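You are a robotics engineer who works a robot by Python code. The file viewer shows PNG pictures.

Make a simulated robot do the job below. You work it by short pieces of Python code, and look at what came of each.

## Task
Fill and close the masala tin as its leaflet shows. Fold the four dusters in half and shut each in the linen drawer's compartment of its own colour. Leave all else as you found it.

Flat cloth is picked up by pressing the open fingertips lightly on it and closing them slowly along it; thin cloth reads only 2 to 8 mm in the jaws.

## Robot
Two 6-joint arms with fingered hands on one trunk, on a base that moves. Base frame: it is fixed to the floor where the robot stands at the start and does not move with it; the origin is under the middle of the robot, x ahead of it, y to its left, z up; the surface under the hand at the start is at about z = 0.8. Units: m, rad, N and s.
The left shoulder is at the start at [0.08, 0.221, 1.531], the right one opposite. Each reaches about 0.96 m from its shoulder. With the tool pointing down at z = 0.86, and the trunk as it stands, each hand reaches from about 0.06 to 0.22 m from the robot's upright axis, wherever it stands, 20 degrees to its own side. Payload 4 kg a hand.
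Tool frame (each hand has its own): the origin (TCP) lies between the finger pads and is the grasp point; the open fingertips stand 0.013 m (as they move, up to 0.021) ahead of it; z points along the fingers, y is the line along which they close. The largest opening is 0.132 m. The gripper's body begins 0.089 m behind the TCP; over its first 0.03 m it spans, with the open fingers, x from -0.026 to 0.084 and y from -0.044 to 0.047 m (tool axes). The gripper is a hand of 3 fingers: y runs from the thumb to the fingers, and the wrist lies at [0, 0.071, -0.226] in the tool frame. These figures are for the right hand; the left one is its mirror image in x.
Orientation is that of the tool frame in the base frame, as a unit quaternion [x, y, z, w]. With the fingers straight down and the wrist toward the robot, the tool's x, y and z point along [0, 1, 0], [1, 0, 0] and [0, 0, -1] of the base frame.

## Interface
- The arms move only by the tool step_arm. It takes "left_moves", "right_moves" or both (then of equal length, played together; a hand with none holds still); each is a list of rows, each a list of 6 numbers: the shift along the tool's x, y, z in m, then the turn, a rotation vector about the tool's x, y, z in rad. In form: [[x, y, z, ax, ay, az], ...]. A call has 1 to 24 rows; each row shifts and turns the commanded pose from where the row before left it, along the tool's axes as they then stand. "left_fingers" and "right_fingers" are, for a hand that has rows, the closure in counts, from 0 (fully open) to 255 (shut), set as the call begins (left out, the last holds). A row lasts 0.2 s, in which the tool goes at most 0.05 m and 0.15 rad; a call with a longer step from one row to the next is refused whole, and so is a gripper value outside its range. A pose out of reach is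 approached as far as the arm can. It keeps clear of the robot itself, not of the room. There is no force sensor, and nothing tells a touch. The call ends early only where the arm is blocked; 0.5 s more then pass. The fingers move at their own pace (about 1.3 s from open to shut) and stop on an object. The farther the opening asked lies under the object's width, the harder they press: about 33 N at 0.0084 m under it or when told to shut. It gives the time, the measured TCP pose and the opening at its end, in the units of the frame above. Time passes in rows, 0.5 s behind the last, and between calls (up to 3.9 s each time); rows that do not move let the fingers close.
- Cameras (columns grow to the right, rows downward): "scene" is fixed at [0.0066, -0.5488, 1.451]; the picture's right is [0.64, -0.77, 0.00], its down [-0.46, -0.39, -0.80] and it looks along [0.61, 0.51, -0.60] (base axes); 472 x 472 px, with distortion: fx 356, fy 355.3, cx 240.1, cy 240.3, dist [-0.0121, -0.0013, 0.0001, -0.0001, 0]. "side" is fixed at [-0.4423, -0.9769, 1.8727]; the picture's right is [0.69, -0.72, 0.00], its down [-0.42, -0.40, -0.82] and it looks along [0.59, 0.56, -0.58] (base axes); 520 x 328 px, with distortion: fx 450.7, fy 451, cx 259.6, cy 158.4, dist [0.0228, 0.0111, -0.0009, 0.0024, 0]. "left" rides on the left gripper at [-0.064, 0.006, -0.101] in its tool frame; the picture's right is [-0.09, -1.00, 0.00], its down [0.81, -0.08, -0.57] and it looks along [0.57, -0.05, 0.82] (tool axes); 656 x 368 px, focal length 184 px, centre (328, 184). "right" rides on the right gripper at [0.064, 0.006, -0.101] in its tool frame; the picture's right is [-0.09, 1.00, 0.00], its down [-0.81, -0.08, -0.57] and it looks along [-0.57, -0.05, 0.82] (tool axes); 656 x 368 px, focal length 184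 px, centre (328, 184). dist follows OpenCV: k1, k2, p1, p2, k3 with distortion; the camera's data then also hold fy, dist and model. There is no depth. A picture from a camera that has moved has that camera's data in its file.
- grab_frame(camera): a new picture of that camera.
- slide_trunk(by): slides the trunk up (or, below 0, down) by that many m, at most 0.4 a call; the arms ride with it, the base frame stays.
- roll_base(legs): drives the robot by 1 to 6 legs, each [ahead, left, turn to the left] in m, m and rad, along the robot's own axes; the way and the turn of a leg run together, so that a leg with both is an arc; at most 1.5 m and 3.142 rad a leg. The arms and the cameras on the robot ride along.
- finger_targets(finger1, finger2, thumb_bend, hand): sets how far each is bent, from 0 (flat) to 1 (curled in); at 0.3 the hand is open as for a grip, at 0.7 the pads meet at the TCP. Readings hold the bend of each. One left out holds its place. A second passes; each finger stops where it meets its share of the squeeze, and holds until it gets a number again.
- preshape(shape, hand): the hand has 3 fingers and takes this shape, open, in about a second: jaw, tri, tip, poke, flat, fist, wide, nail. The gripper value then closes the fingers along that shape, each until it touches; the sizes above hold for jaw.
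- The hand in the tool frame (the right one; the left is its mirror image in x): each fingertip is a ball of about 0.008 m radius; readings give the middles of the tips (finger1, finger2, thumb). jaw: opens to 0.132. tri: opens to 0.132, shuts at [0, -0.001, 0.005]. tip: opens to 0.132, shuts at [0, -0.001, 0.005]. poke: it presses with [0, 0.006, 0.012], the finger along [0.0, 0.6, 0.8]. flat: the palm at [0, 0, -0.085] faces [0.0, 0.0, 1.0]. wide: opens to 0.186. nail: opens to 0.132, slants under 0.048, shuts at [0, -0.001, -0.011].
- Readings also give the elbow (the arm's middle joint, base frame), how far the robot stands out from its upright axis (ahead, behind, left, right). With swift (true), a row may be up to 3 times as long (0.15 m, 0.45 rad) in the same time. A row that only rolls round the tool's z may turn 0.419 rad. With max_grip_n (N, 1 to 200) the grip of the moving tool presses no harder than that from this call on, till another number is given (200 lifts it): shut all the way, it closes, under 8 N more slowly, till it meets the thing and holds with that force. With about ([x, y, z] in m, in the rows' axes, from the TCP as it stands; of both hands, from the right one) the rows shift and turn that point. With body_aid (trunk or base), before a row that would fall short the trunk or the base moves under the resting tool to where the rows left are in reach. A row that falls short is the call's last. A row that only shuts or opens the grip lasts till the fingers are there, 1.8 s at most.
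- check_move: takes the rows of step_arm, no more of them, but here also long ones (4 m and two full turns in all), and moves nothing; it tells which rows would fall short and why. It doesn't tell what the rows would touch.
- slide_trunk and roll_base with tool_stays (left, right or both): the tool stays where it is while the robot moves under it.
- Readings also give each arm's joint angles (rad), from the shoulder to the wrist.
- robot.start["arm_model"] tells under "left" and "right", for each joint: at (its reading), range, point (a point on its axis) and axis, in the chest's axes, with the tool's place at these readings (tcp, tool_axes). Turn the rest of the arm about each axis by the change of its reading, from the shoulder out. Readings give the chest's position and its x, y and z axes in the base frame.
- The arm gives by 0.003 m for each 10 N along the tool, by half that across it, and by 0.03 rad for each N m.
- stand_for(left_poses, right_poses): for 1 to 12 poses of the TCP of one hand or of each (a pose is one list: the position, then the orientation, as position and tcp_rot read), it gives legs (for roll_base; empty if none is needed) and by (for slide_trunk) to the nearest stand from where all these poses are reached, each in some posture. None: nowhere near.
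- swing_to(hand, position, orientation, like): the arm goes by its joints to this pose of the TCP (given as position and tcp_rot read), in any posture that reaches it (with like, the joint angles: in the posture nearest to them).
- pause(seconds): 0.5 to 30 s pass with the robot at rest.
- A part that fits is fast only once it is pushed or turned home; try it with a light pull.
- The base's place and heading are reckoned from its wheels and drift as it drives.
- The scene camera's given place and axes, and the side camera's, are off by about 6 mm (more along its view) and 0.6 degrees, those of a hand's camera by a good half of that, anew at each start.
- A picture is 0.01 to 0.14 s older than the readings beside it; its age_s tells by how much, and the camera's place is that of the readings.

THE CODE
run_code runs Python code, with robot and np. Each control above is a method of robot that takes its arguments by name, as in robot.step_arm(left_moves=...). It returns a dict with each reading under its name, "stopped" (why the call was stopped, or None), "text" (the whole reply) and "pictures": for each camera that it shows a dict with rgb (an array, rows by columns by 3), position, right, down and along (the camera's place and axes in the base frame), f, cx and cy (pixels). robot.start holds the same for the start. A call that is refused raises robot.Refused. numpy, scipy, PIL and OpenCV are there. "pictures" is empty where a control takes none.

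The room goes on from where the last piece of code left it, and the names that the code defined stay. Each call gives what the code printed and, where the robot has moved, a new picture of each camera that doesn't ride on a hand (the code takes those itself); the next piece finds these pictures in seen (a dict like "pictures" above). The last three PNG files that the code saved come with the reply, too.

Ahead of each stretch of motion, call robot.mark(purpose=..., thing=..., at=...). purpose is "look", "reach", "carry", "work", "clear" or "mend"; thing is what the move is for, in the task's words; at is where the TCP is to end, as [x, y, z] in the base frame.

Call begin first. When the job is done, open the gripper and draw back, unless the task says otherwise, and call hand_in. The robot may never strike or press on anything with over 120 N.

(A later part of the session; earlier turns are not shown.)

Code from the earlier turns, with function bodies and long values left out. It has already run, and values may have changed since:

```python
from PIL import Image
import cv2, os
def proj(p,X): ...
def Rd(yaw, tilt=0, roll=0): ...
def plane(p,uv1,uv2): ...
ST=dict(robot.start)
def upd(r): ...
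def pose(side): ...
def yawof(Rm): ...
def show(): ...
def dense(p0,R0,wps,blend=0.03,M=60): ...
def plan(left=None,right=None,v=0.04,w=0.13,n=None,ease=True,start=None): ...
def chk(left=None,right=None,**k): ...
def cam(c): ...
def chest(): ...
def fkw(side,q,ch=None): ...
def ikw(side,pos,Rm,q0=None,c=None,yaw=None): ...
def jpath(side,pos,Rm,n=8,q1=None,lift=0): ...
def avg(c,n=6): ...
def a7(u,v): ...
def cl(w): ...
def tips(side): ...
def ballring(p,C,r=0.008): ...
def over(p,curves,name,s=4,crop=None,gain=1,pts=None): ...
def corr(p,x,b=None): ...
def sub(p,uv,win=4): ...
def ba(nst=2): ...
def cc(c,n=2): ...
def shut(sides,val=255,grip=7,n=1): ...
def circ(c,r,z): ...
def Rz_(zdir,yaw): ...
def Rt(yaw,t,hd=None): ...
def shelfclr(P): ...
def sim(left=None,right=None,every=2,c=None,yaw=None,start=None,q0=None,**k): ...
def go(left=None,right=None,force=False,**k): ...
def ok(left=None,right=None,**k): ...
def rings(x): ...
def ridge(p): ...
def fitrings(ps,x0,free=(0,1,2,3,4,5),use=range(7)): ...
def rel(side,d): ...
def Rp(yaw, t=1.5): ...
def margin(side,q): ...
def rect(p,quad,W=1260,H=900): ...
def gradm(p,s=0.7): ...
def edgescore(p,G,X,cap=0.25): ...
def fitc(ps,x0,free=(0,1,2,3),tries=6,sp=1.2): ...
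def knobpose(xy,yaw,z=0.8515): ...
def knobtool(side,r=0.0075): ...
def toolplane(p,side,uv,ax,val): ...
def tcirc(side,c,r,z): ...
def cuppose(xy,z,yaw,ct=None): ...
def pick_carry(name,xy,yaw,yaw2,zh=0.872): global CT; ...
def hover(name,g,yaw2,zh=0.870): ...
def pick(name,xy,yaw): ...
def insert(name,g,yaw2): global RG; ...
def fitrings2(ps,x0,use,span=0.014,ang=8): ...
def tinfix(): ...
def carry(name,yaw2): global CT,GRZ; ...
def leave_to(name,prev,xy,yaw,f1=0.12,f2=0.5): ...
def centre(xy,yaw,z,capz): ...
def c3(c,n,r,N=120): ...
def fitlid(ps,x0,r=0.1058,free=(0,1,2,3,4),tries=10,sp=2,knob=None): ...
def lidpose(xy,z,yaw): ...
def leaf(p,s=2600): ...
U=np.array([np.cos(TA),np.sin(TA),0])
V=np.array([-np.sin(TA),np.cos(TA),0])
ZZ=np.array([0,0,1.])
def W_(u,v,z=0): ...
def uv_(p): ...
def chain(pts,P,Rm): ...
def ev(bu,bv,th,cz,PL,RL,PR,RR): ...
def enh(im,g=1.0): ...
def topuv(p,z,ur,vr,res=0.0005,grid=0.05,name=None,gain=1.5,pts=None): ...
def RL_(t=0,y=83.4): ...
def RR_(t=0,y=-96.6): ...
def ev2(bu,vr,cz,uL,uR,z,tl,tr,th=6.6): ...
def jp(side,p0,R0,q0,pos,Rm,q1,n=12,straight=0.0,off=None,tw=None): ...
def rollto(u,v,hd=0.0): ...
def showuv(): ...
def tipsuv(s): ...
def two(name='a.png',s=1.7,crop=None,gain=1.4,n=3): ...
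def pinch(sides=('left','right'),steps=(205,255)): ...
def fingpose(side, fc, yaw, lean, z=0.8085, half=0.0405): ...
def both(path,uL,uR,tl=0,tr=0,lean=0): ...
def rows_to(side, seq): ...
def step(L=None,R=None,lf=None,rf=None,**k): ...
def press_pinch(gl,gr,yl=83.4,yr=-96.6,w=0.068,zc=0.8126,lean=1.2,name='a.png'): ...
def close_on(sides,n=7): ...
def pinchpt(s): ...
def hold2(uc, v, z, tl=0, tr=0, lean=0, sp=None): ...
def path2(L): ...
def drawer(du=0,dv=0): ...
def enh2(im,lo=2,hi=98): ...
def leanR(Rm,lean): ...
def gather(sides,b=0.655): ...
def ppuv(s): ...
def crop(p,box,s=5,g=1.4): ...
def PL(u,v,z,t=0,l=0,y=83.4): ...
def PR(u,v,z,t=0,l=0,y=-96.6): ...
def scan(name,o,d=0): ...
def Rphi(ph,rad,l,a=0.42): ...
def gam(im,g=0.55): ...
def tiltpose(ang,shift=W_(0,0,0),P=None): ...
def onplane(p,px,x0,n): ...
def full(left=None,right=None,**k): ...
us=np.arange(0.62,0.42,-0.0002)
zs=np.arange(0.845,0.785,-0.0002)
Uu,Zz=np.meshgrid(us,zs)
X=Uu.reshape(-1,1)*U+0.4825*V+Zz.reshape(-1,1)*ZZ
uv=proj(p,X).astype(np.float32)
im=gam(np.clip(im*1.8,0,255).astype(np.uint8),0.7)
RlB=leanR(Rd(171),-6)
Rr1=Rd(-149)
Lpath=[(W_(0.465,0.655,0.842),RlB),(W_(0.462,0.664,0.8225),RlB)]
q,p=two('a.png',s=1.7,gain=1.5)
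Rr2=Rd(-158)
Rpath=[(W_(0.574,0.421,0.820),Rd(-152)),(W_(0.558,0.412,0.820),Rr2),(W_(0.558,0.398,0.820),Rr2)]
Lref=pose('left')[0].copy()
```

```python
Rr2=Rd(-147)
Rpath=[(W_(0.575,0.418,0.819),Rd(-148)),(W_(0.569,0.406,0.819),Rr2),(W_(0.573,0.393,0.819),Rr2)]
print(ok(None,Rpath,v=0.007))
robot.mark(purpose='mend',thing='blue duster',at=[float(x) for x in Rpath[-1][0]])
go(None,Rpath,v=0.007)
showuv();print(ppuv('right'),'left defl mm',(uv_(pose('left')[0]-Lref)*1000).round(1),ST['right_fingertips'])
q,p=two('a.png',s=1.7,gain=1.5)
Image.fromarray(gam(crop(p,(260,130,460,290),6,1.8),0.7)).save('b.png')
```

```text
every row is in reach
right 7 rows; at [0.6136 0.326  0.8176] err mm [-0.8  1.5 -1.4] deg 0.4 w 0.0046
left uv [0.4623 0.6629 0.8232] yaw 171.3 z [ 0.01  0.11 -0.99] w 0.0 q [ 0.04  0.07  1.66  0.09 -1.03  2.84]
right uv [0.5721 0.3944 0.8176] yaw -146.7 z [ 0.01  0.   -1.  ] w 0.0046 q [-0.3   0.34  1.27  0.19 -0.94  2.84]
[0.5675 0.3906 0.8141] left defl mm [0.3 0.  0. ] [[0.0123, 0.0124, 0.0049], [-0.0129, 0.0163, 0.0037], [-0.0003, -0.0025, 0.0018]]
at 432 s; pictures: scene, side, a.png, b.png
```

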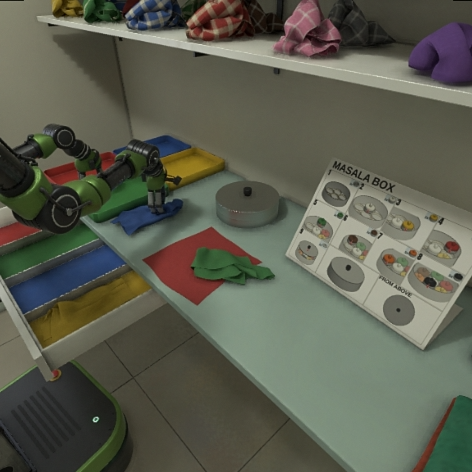

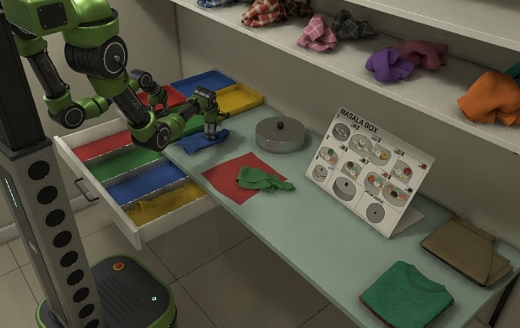

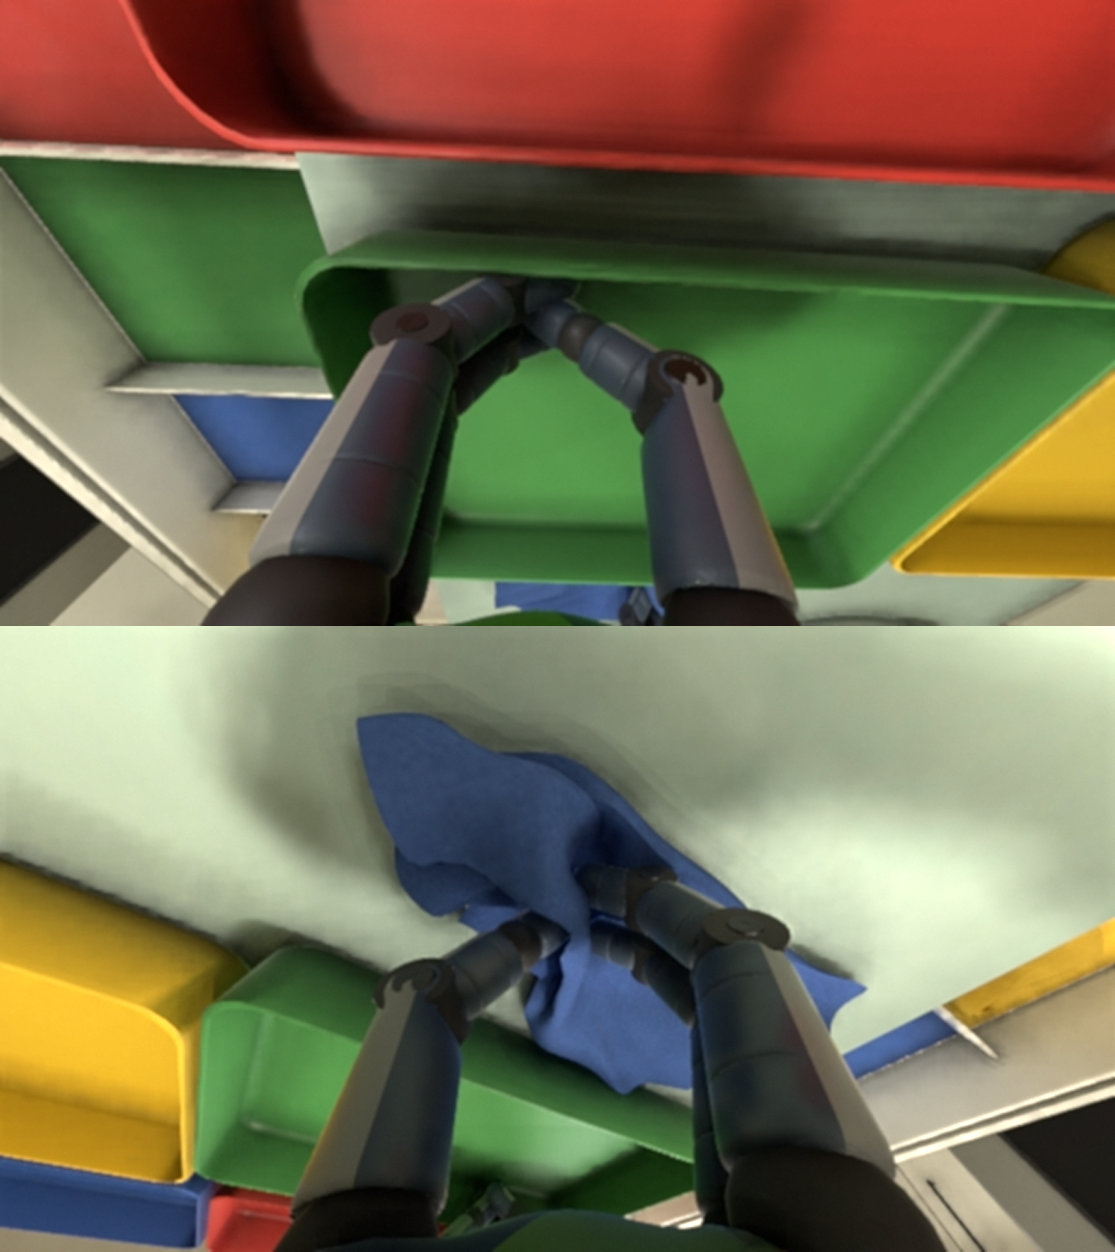

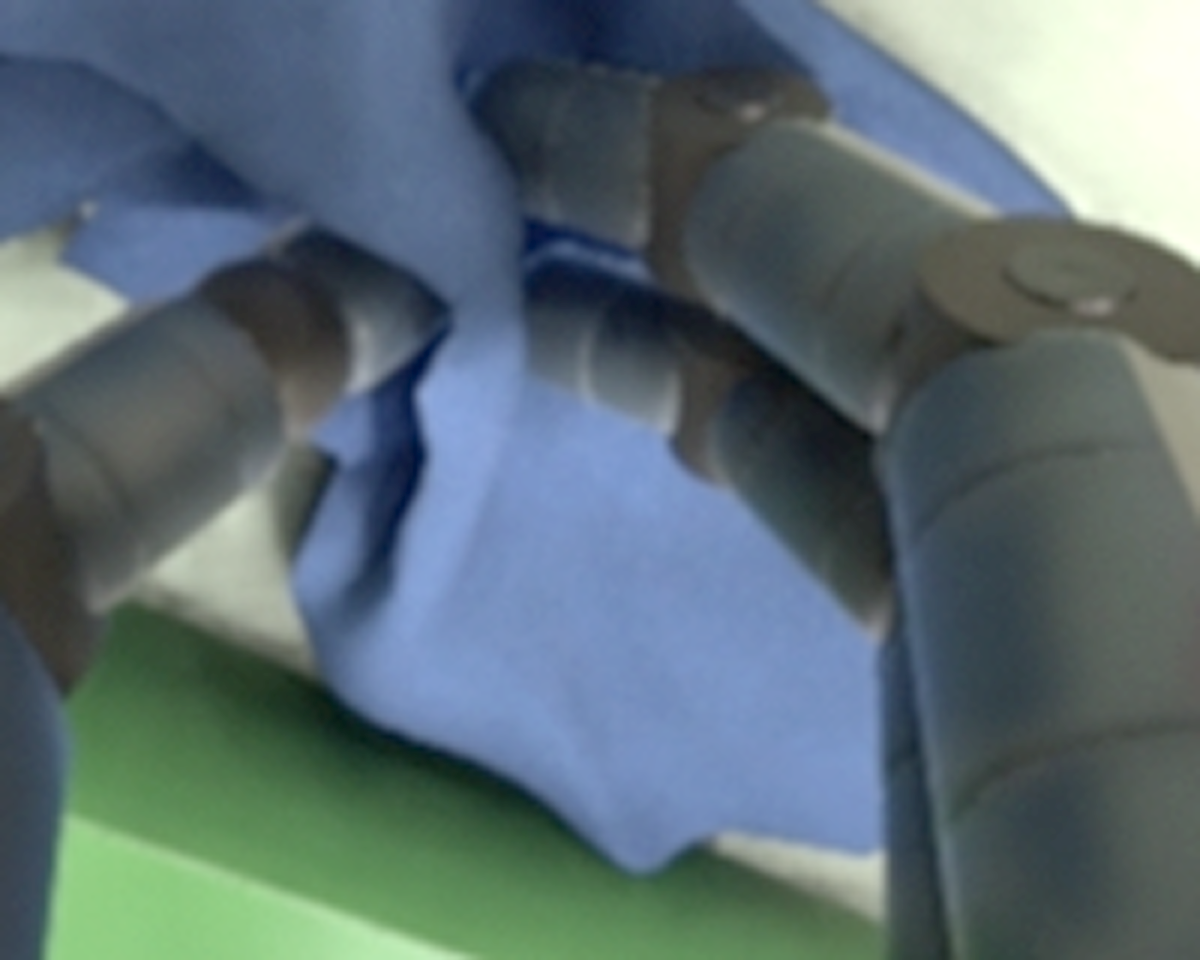

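```python
robot.mark(purpose='mend',thing='blue duster',at=[float(x) for x in W_(0.579,0.374,0.819)])
d=W_(0.32,-0.947,0)*0.0052
step(None,[d]*4+[d*0])
showuv();print(ppuv('right'),'left defl mm',(uv_(pose('left')[0]-Lref)*1000).round(1),ST['right_fingertips'])
q,p=two('a.png',s=1.7,gain=1.5)
Image.fromarray(gam(crop(p,(260,130,460,290),6,1.8),0.7)).save('b.png')
```

```text
left uv [0.4611 0.6617 0.8252] yaw 171.3 z [ 0.01  0.1  -0.99] w 0.0 q [ 0.04  0.07  1.66  0.09 -1.03  2.85]
right uv [0.5764 0.3756 0.8168] yaw -147.0 z [ 0.    0.01 -1.  ] w 0.0045 q [-0.26  0.34  1.29  0.22 -0.95  2.8 ]
[0.5719 0.3719 0.8133] left defl mm [-0.9 -1.2  2. ] [[0.0123, 0.0124, 0.0049], [-0.0129, 0.0163, 0.0037], [-0.0003, -0.0025, 0.0018]]
at 436 s; pictures: scene, side, a.png, b.png
```

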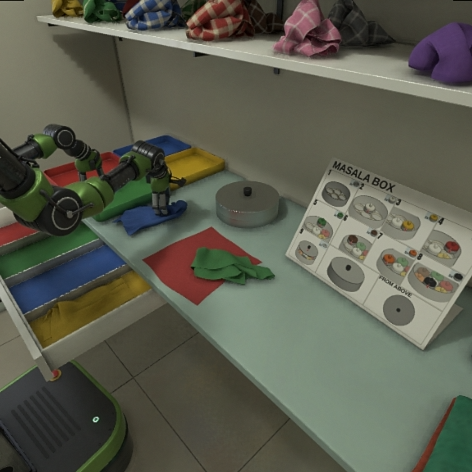

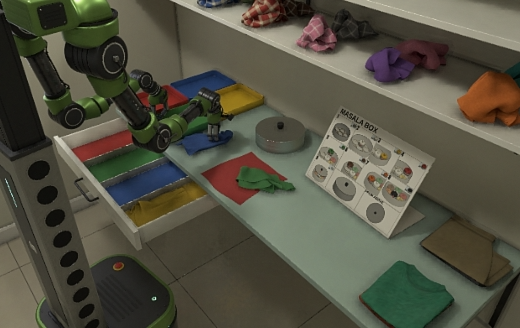

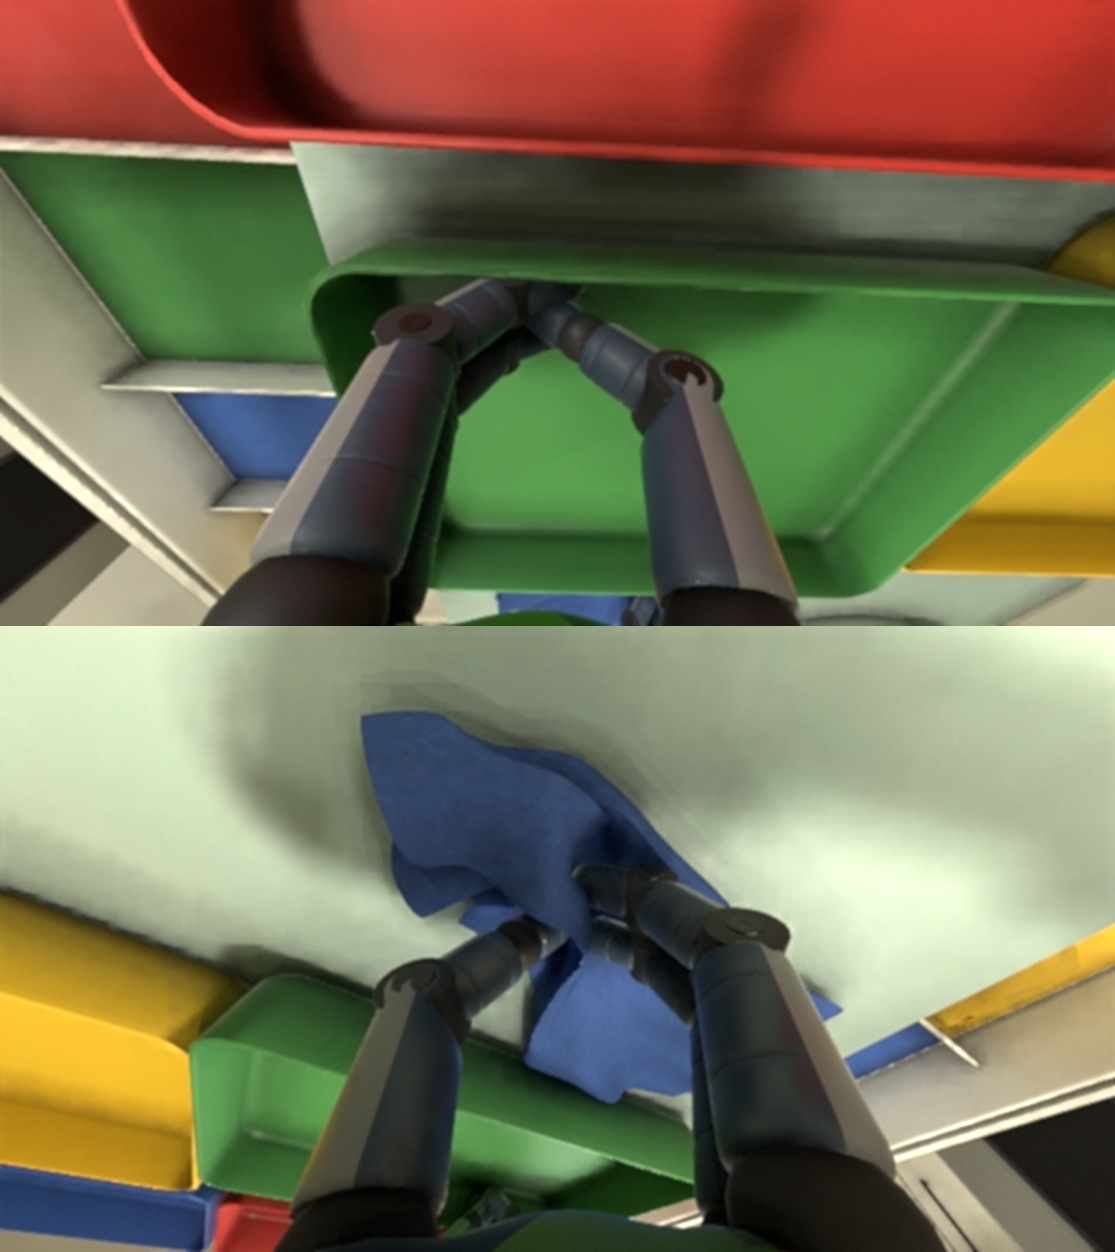

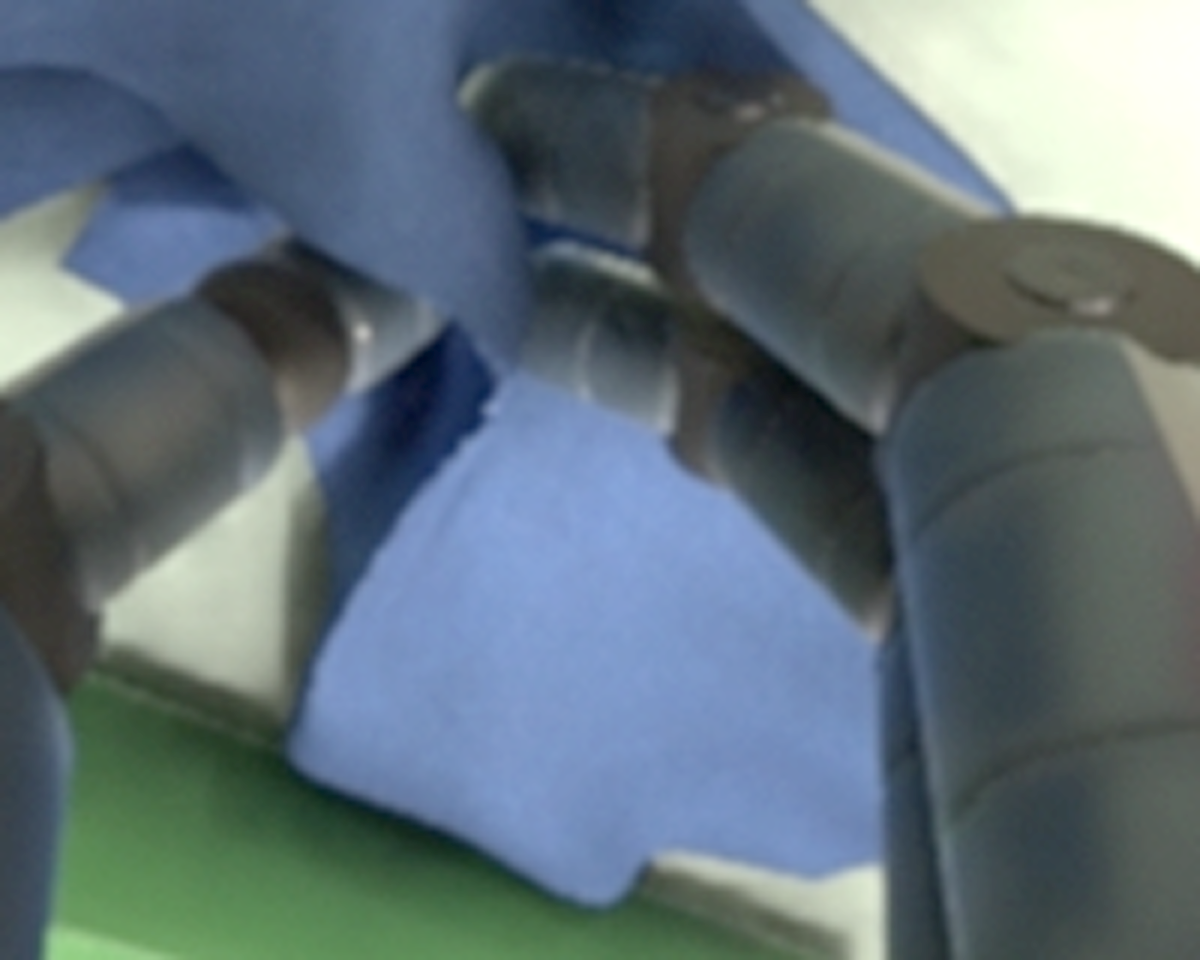

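```python
robot.mark(purpose='mend',thing='blue duster',at=[float(x) for x in W_(0.583,0.361,0.819)])
d=W_(0.28,-0.96,0)*0.0044
step(None,[d]*3+[d*0]*2)
showuv();print(ppuv('right'),'left defl mm',(uv_(pose('left')[0]-Lref)*1000).round(1),ST['right_fingertips'])
q,p=two('a.png',s=1.7,gain=1.5)
Image.fromarray(gam(crop(p,(260,140,460,300),6,1.8),0.7)).save('b.png')
```

```text
left uv [0.4607 0.6593 0.8241] yaw 171.2 z [ 0.01  0.1  -1.  ] w 0.0 q [ 0.04  0.07  1.66  0.08 -1.03  2.86]
right uv [0.5783 0.3675 0.8189] yaw -147.0 z [ 0.    0.01 -1.  ] w 0.0045 q [-0.24  0.33  1.29  0.24 -0.95  2.78]
[0.5742 0.3642 0.8155] left defl mm [-1.3 -3.6  0.9] [[0.0123, 0.0124, 0.0049], [-0.0119, 0.0136, 0.0035], [-0.0003, -0.0025, 0.0018]]
at 441 s; pictures: scene, side, a.png, b.png
```

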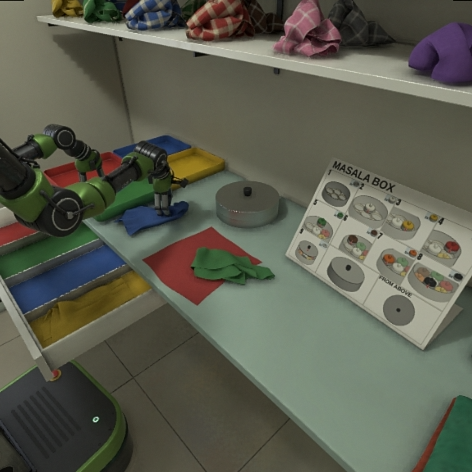

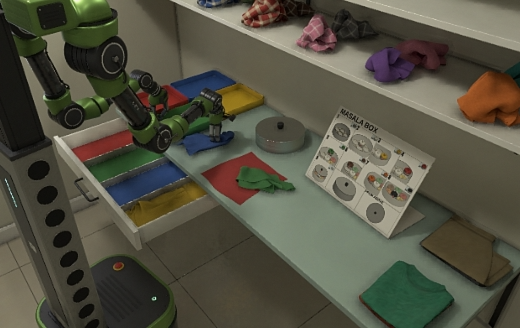

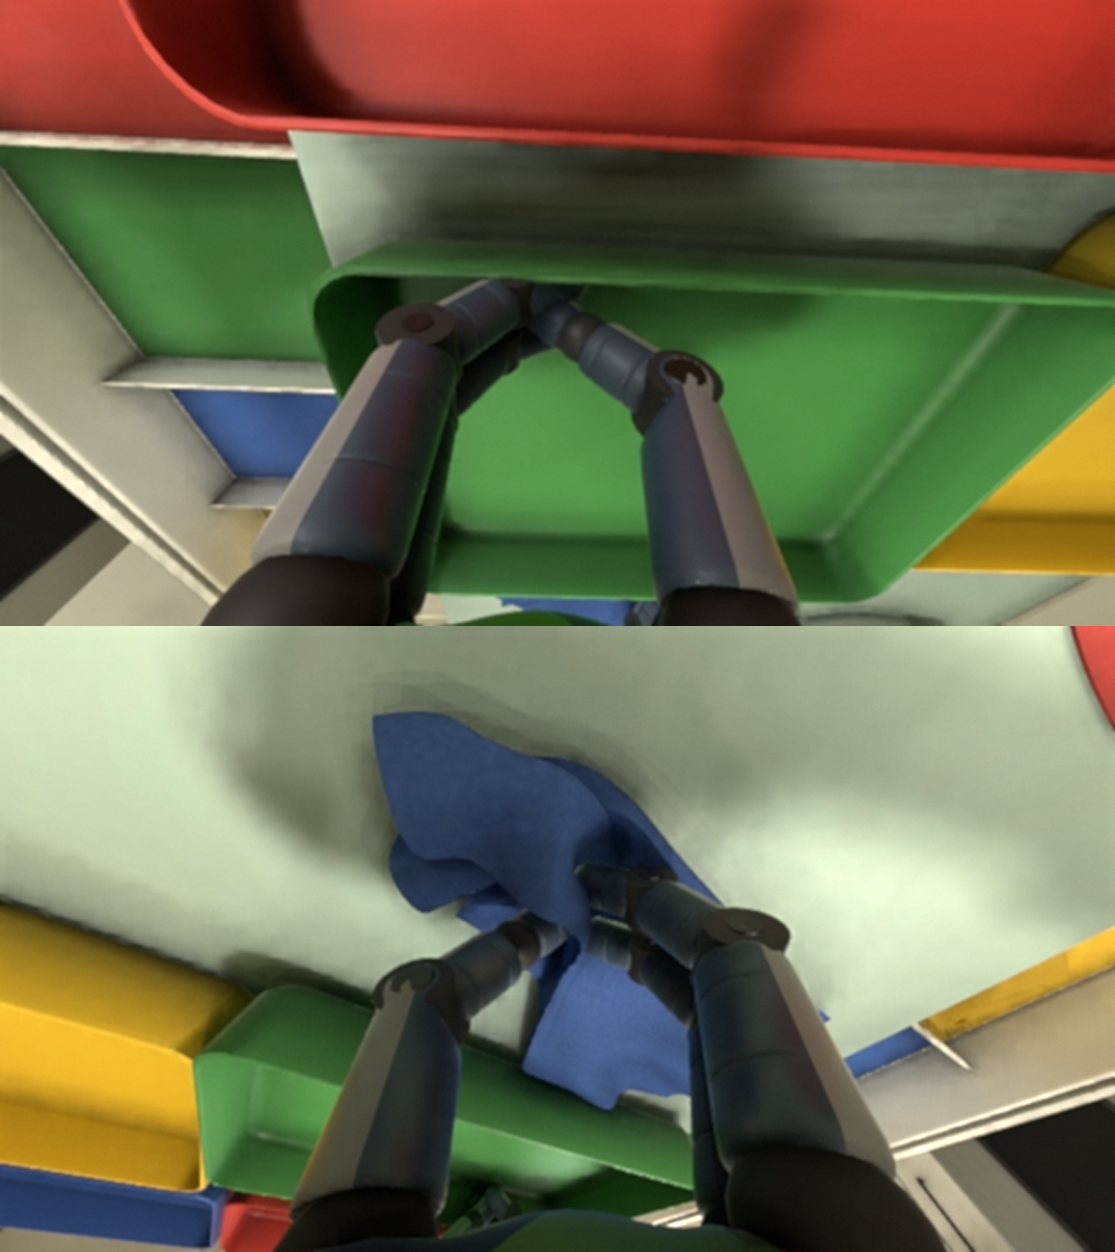

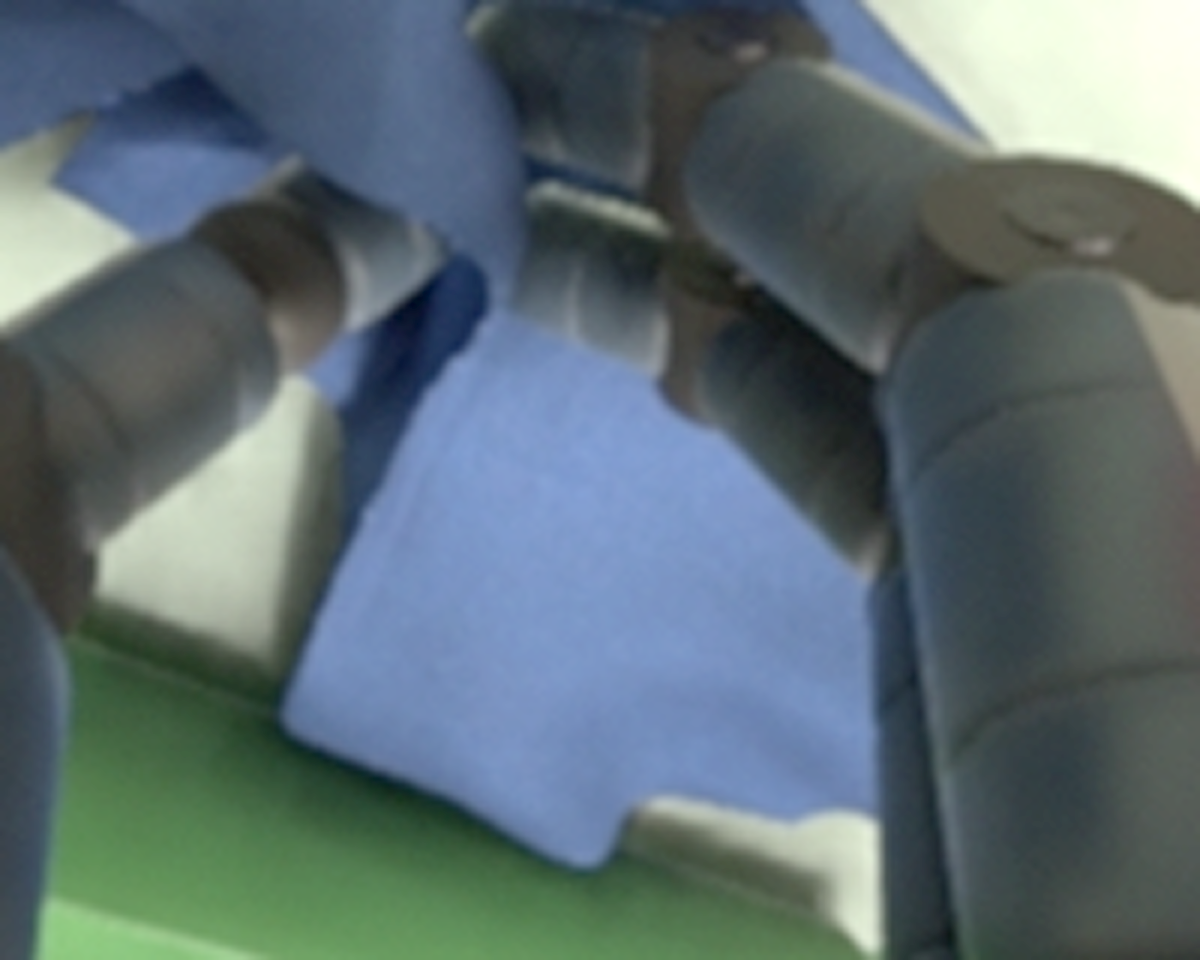

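```python
robot.mark(purpose='mend',thing='blue duster',at=[float(x) for x in W_(0.585,0.351,0.819)])
d=W_(0.25,-0.97,0)*0.0034
step(None,[d]*3+[d*0]*2)
showuv();print(ppuv('right'),'left defl mm',(uv_(pose('left')[0]-Lref)*1000).round(1),ST['right_fingertips'])
q,p=two('a.png',s=1.7,gain=1.5)
Image.fromarray(gam(crop(p,(260,140,460,300),6,1.8),0.7)).save('b.png')
```

```text
left uv [0.4605 0.6591 0.8241] yaw 171.2 z [ 0.01  0.1  -0.99] w 0.0 q [ 0.04  0.07  1.66  0.08 -1.03  2.86]
right uv [0.5814 0.3563 0.8188] yaw -147.1 z [-0.    0.01 -1.  ] w 0.0044 q [-0.22  0.33  1.3   0.26 -0.96  2.76]
[0.5773 0.353  0.8154] left defl mm [-1.5 -3.8  0.9] [[0.0123, 0.0124, 0.0049], [-0.0119, 0.0136, 0.0035], [-0.0003, -0.0025, 0.0018]]
at 445 s; pictures: scene, side, a.png, b.png
```

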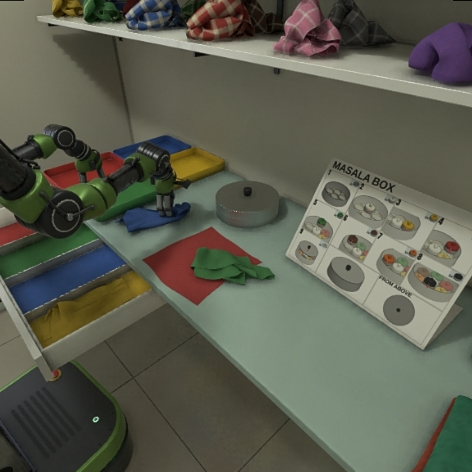

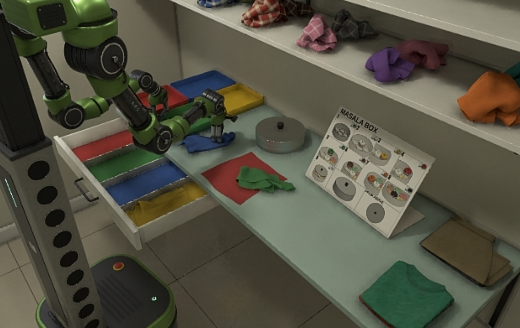

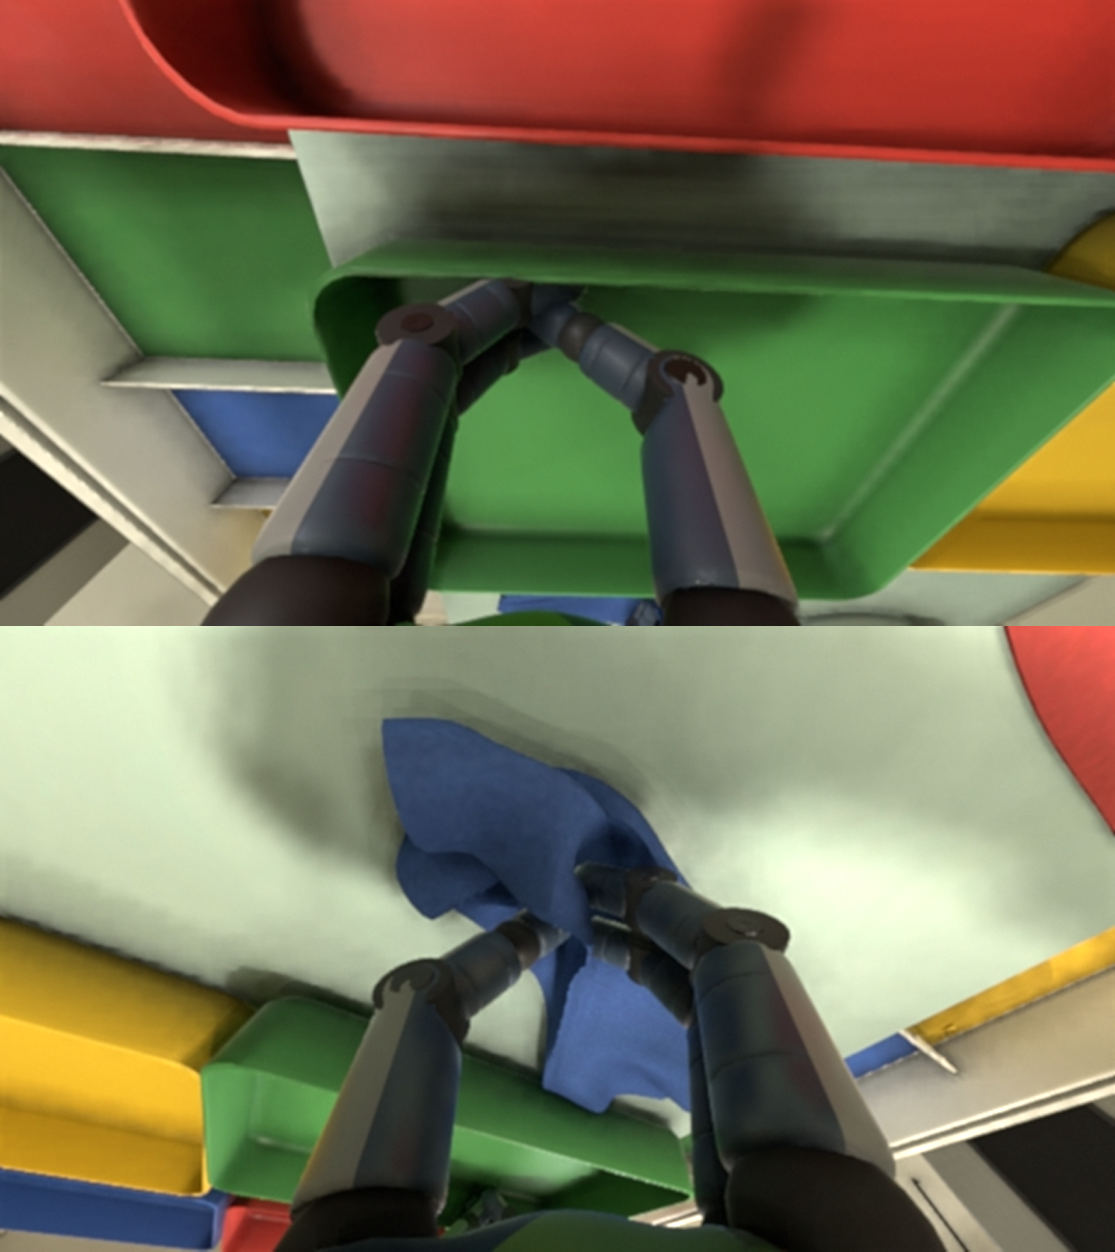

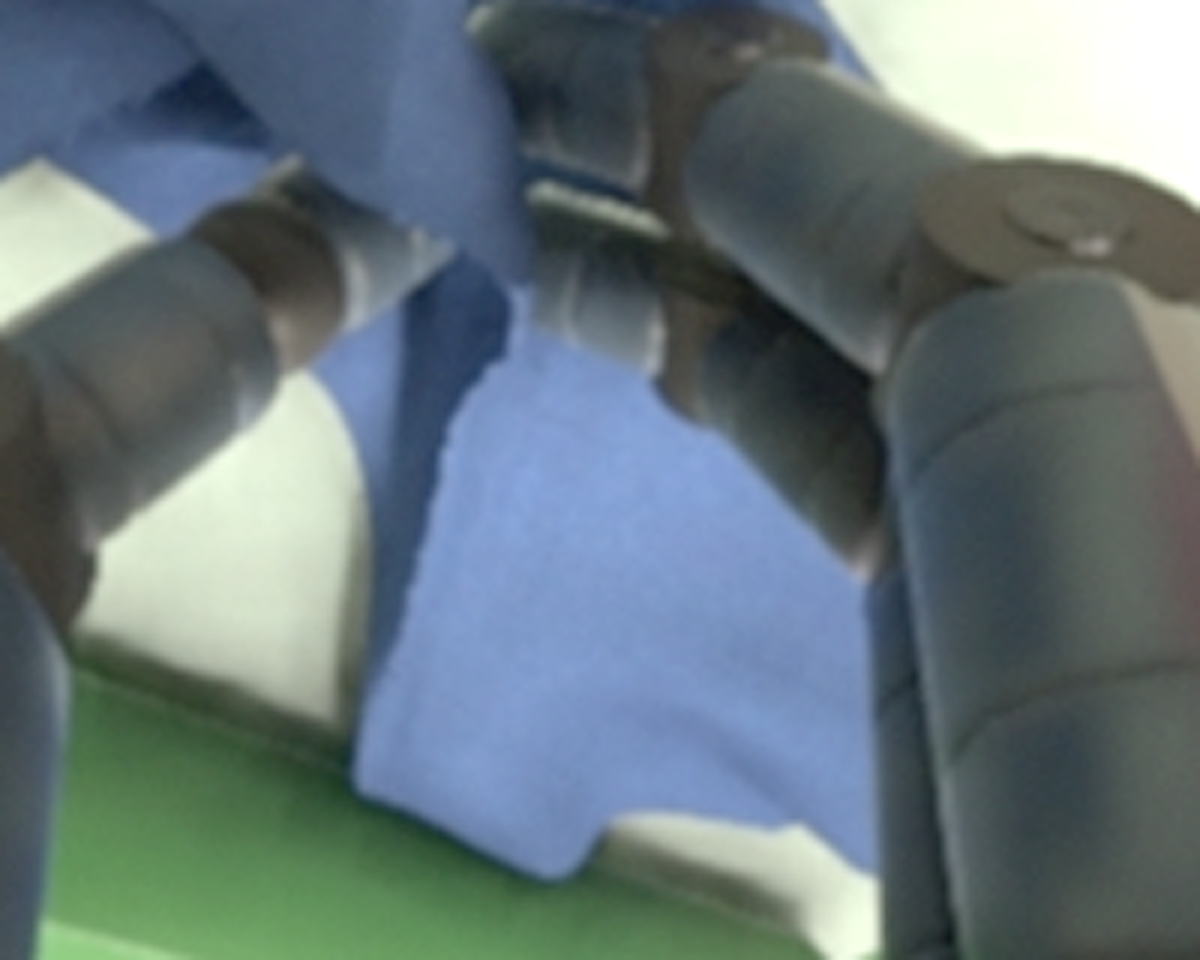

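```python
robot.mark(purpose='mend',thing='blue duster',at=[float(x) for x in W_(0.582,0.337,0.819)])
d=W_(-0.2,-0.98,0)*0.0036
step(None,[d]*4+[d*0]*2)
showuv();print(ppuv('right'),'left defl mm',(uv_(pose('left')[0]-Lref)*1000).round(1),ST['right_fingertips'])
q,p=two('a.png',s=1.7,gain=1.5)
Image.fromarray(gam(crop(p,(260,140,460,300),6,1.8),0.7)).save('b.png')
```

```text
left uv [0.46   0.6567 0.8242] yaw 171.3 z [ 0.01  0.1  -1.  ] w 0.0 q [ 0.03  0.07  1.66  0.08 -1.03  2.86]
right uv [0.5776 0.3467 0.8187] yaw -147.1 z [-0.    0.02 -1.  ] w 0.0043 q [-0.2   0.31  1.33  0.27 -0.98  2.74]
[0.5736 0.3434 0.8154] left defl mm [-2.  -6.2  1. ] [[0.0117, 0.0125, 0.0053], [-0.0113, 0.0133, 0.0026], [-0.0003, -0.0025, 0.0018]]
at 450 s; pictures: scene, side, a.png, b.png
```

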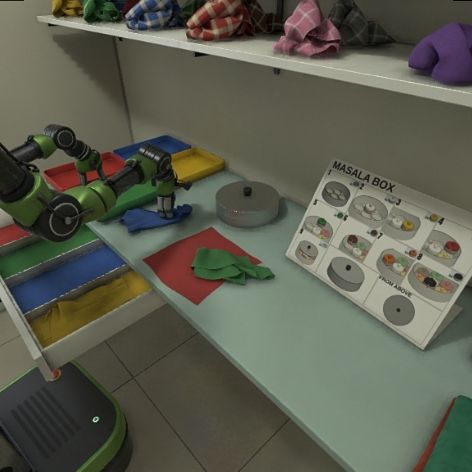

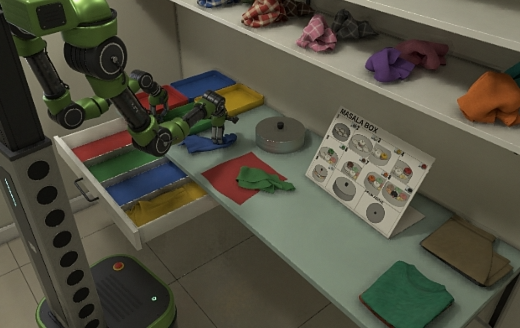

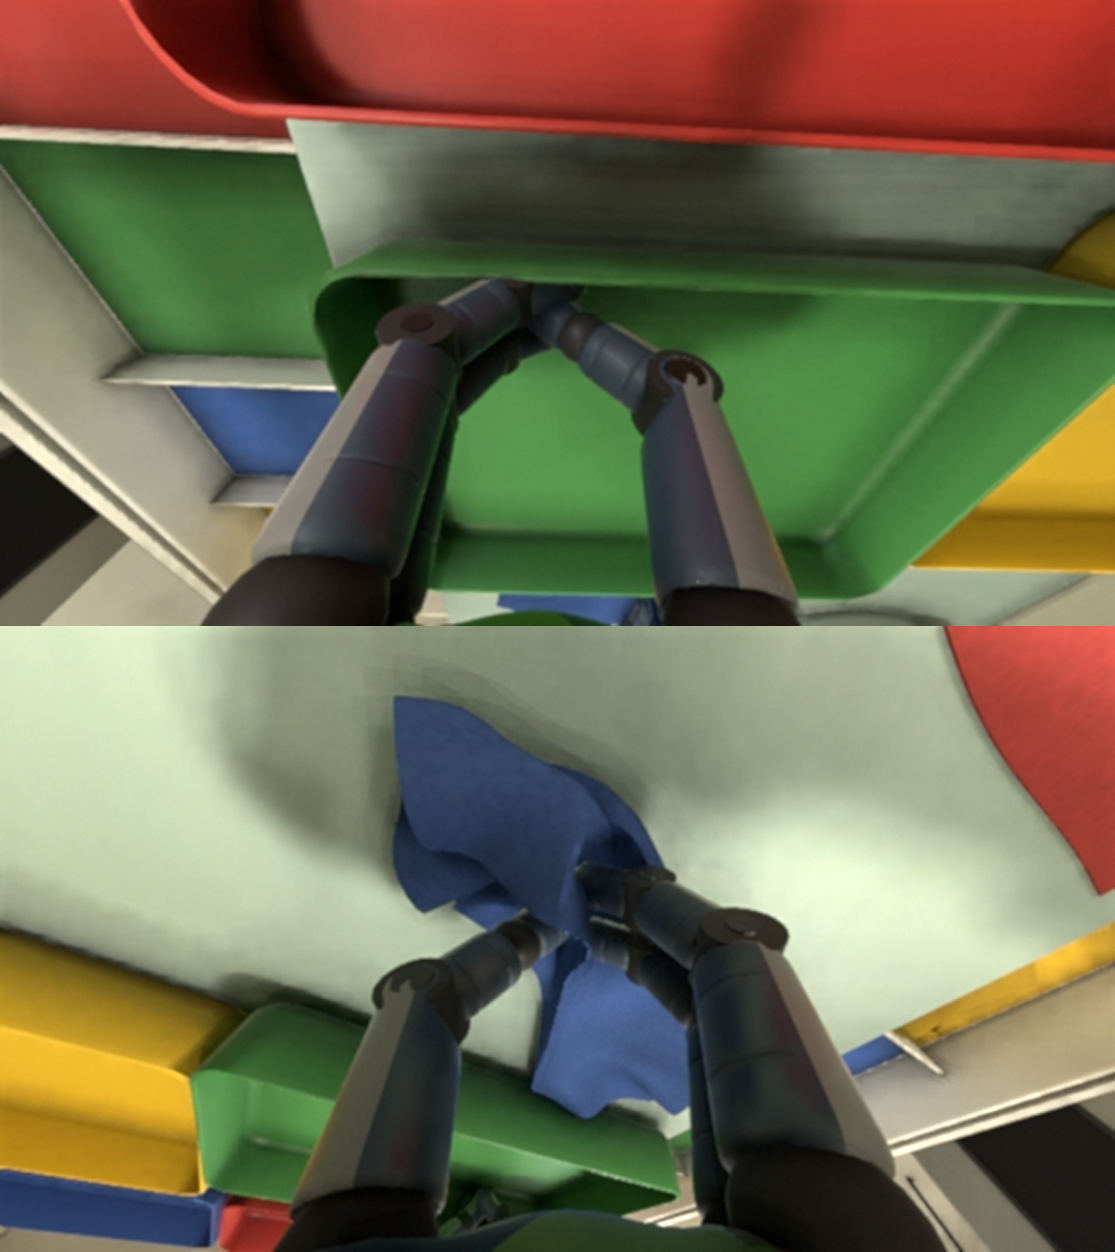

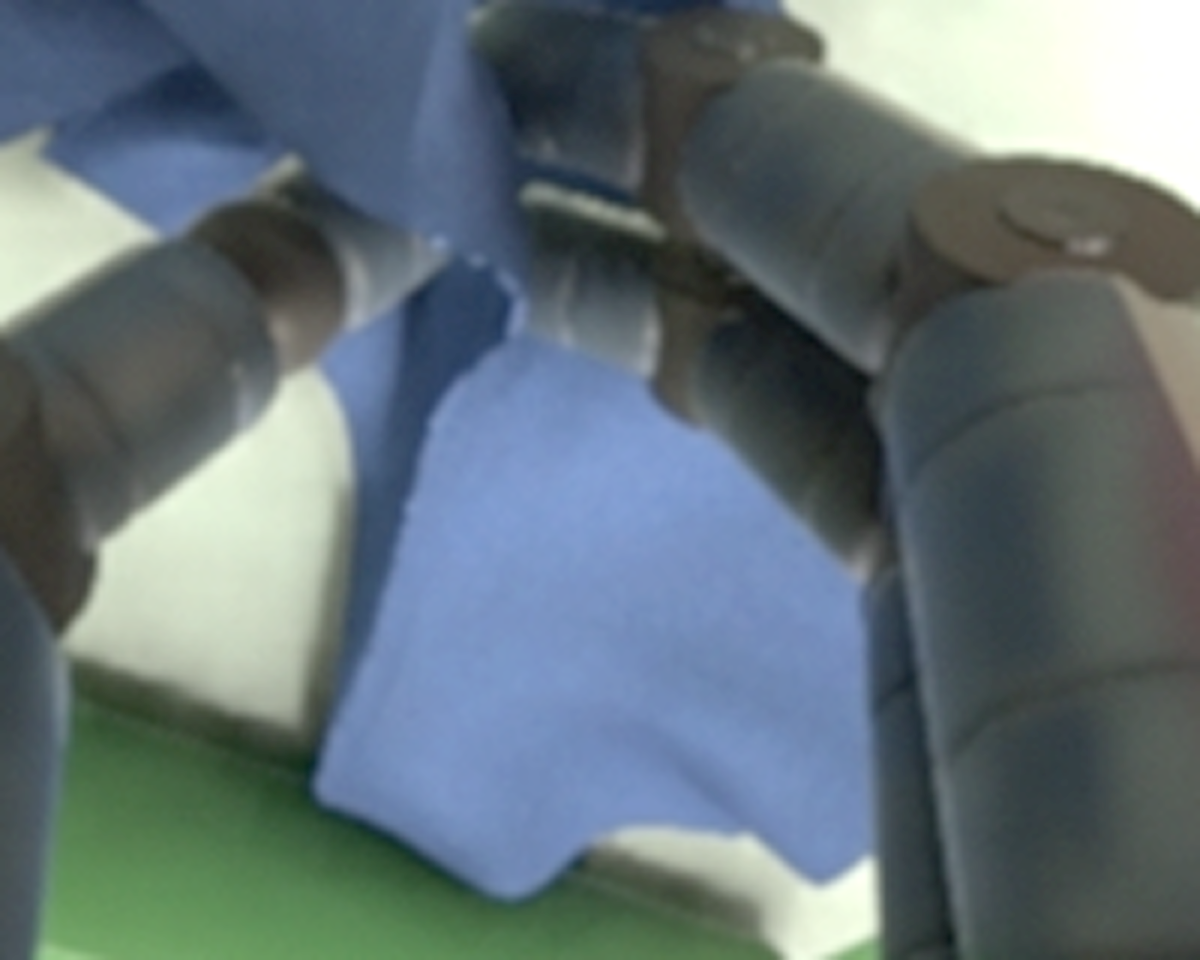

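```python
robot.mark(purpose='mend',thing='blue duster',at=[float(x) for x in W_(0.583,0.329,0.819)])
d=W_(0.15,-0.99,0)*0.0027
step(None,[d]*3+[d*0]*3)
showuv();print(ppuv('right'),'left defl mm',(uv_(pose('left')[0]-Lref)*1000).round(1),ST['right_fingertips'])
q,p=two('a.png',s=1.7,gain=1.5)
Image.fromarray(gam(crop(p,(260,140,460,300),6,1.8),0.7)).save('b.png')
```

```text
left uv [0.46   0.6549 0.8243] yaw 171.1 z [ 0.    0.09 -1.  ] w 0.0 q [ 0.03  0.07  1.66  0.08 -1.03  2.87]
right uv [0.5767 0.34   0.8182] yaw -147.1 z [-0.    0.02 -1.  ] w 0.004 q [-0.18  0.3   1.34  0.29 -0.98  2.72]
[0.5727 0.3368 0.8149] left defl mm [-2.  -8.   1.1] [[0.0117, 0.0125, 0.0053], [-0.0113, 0.0133, 0.0026], [-0.0003, -0.0025, 0.0018]]
at 456 s; pictures: scene, side, a.png, b.png
```

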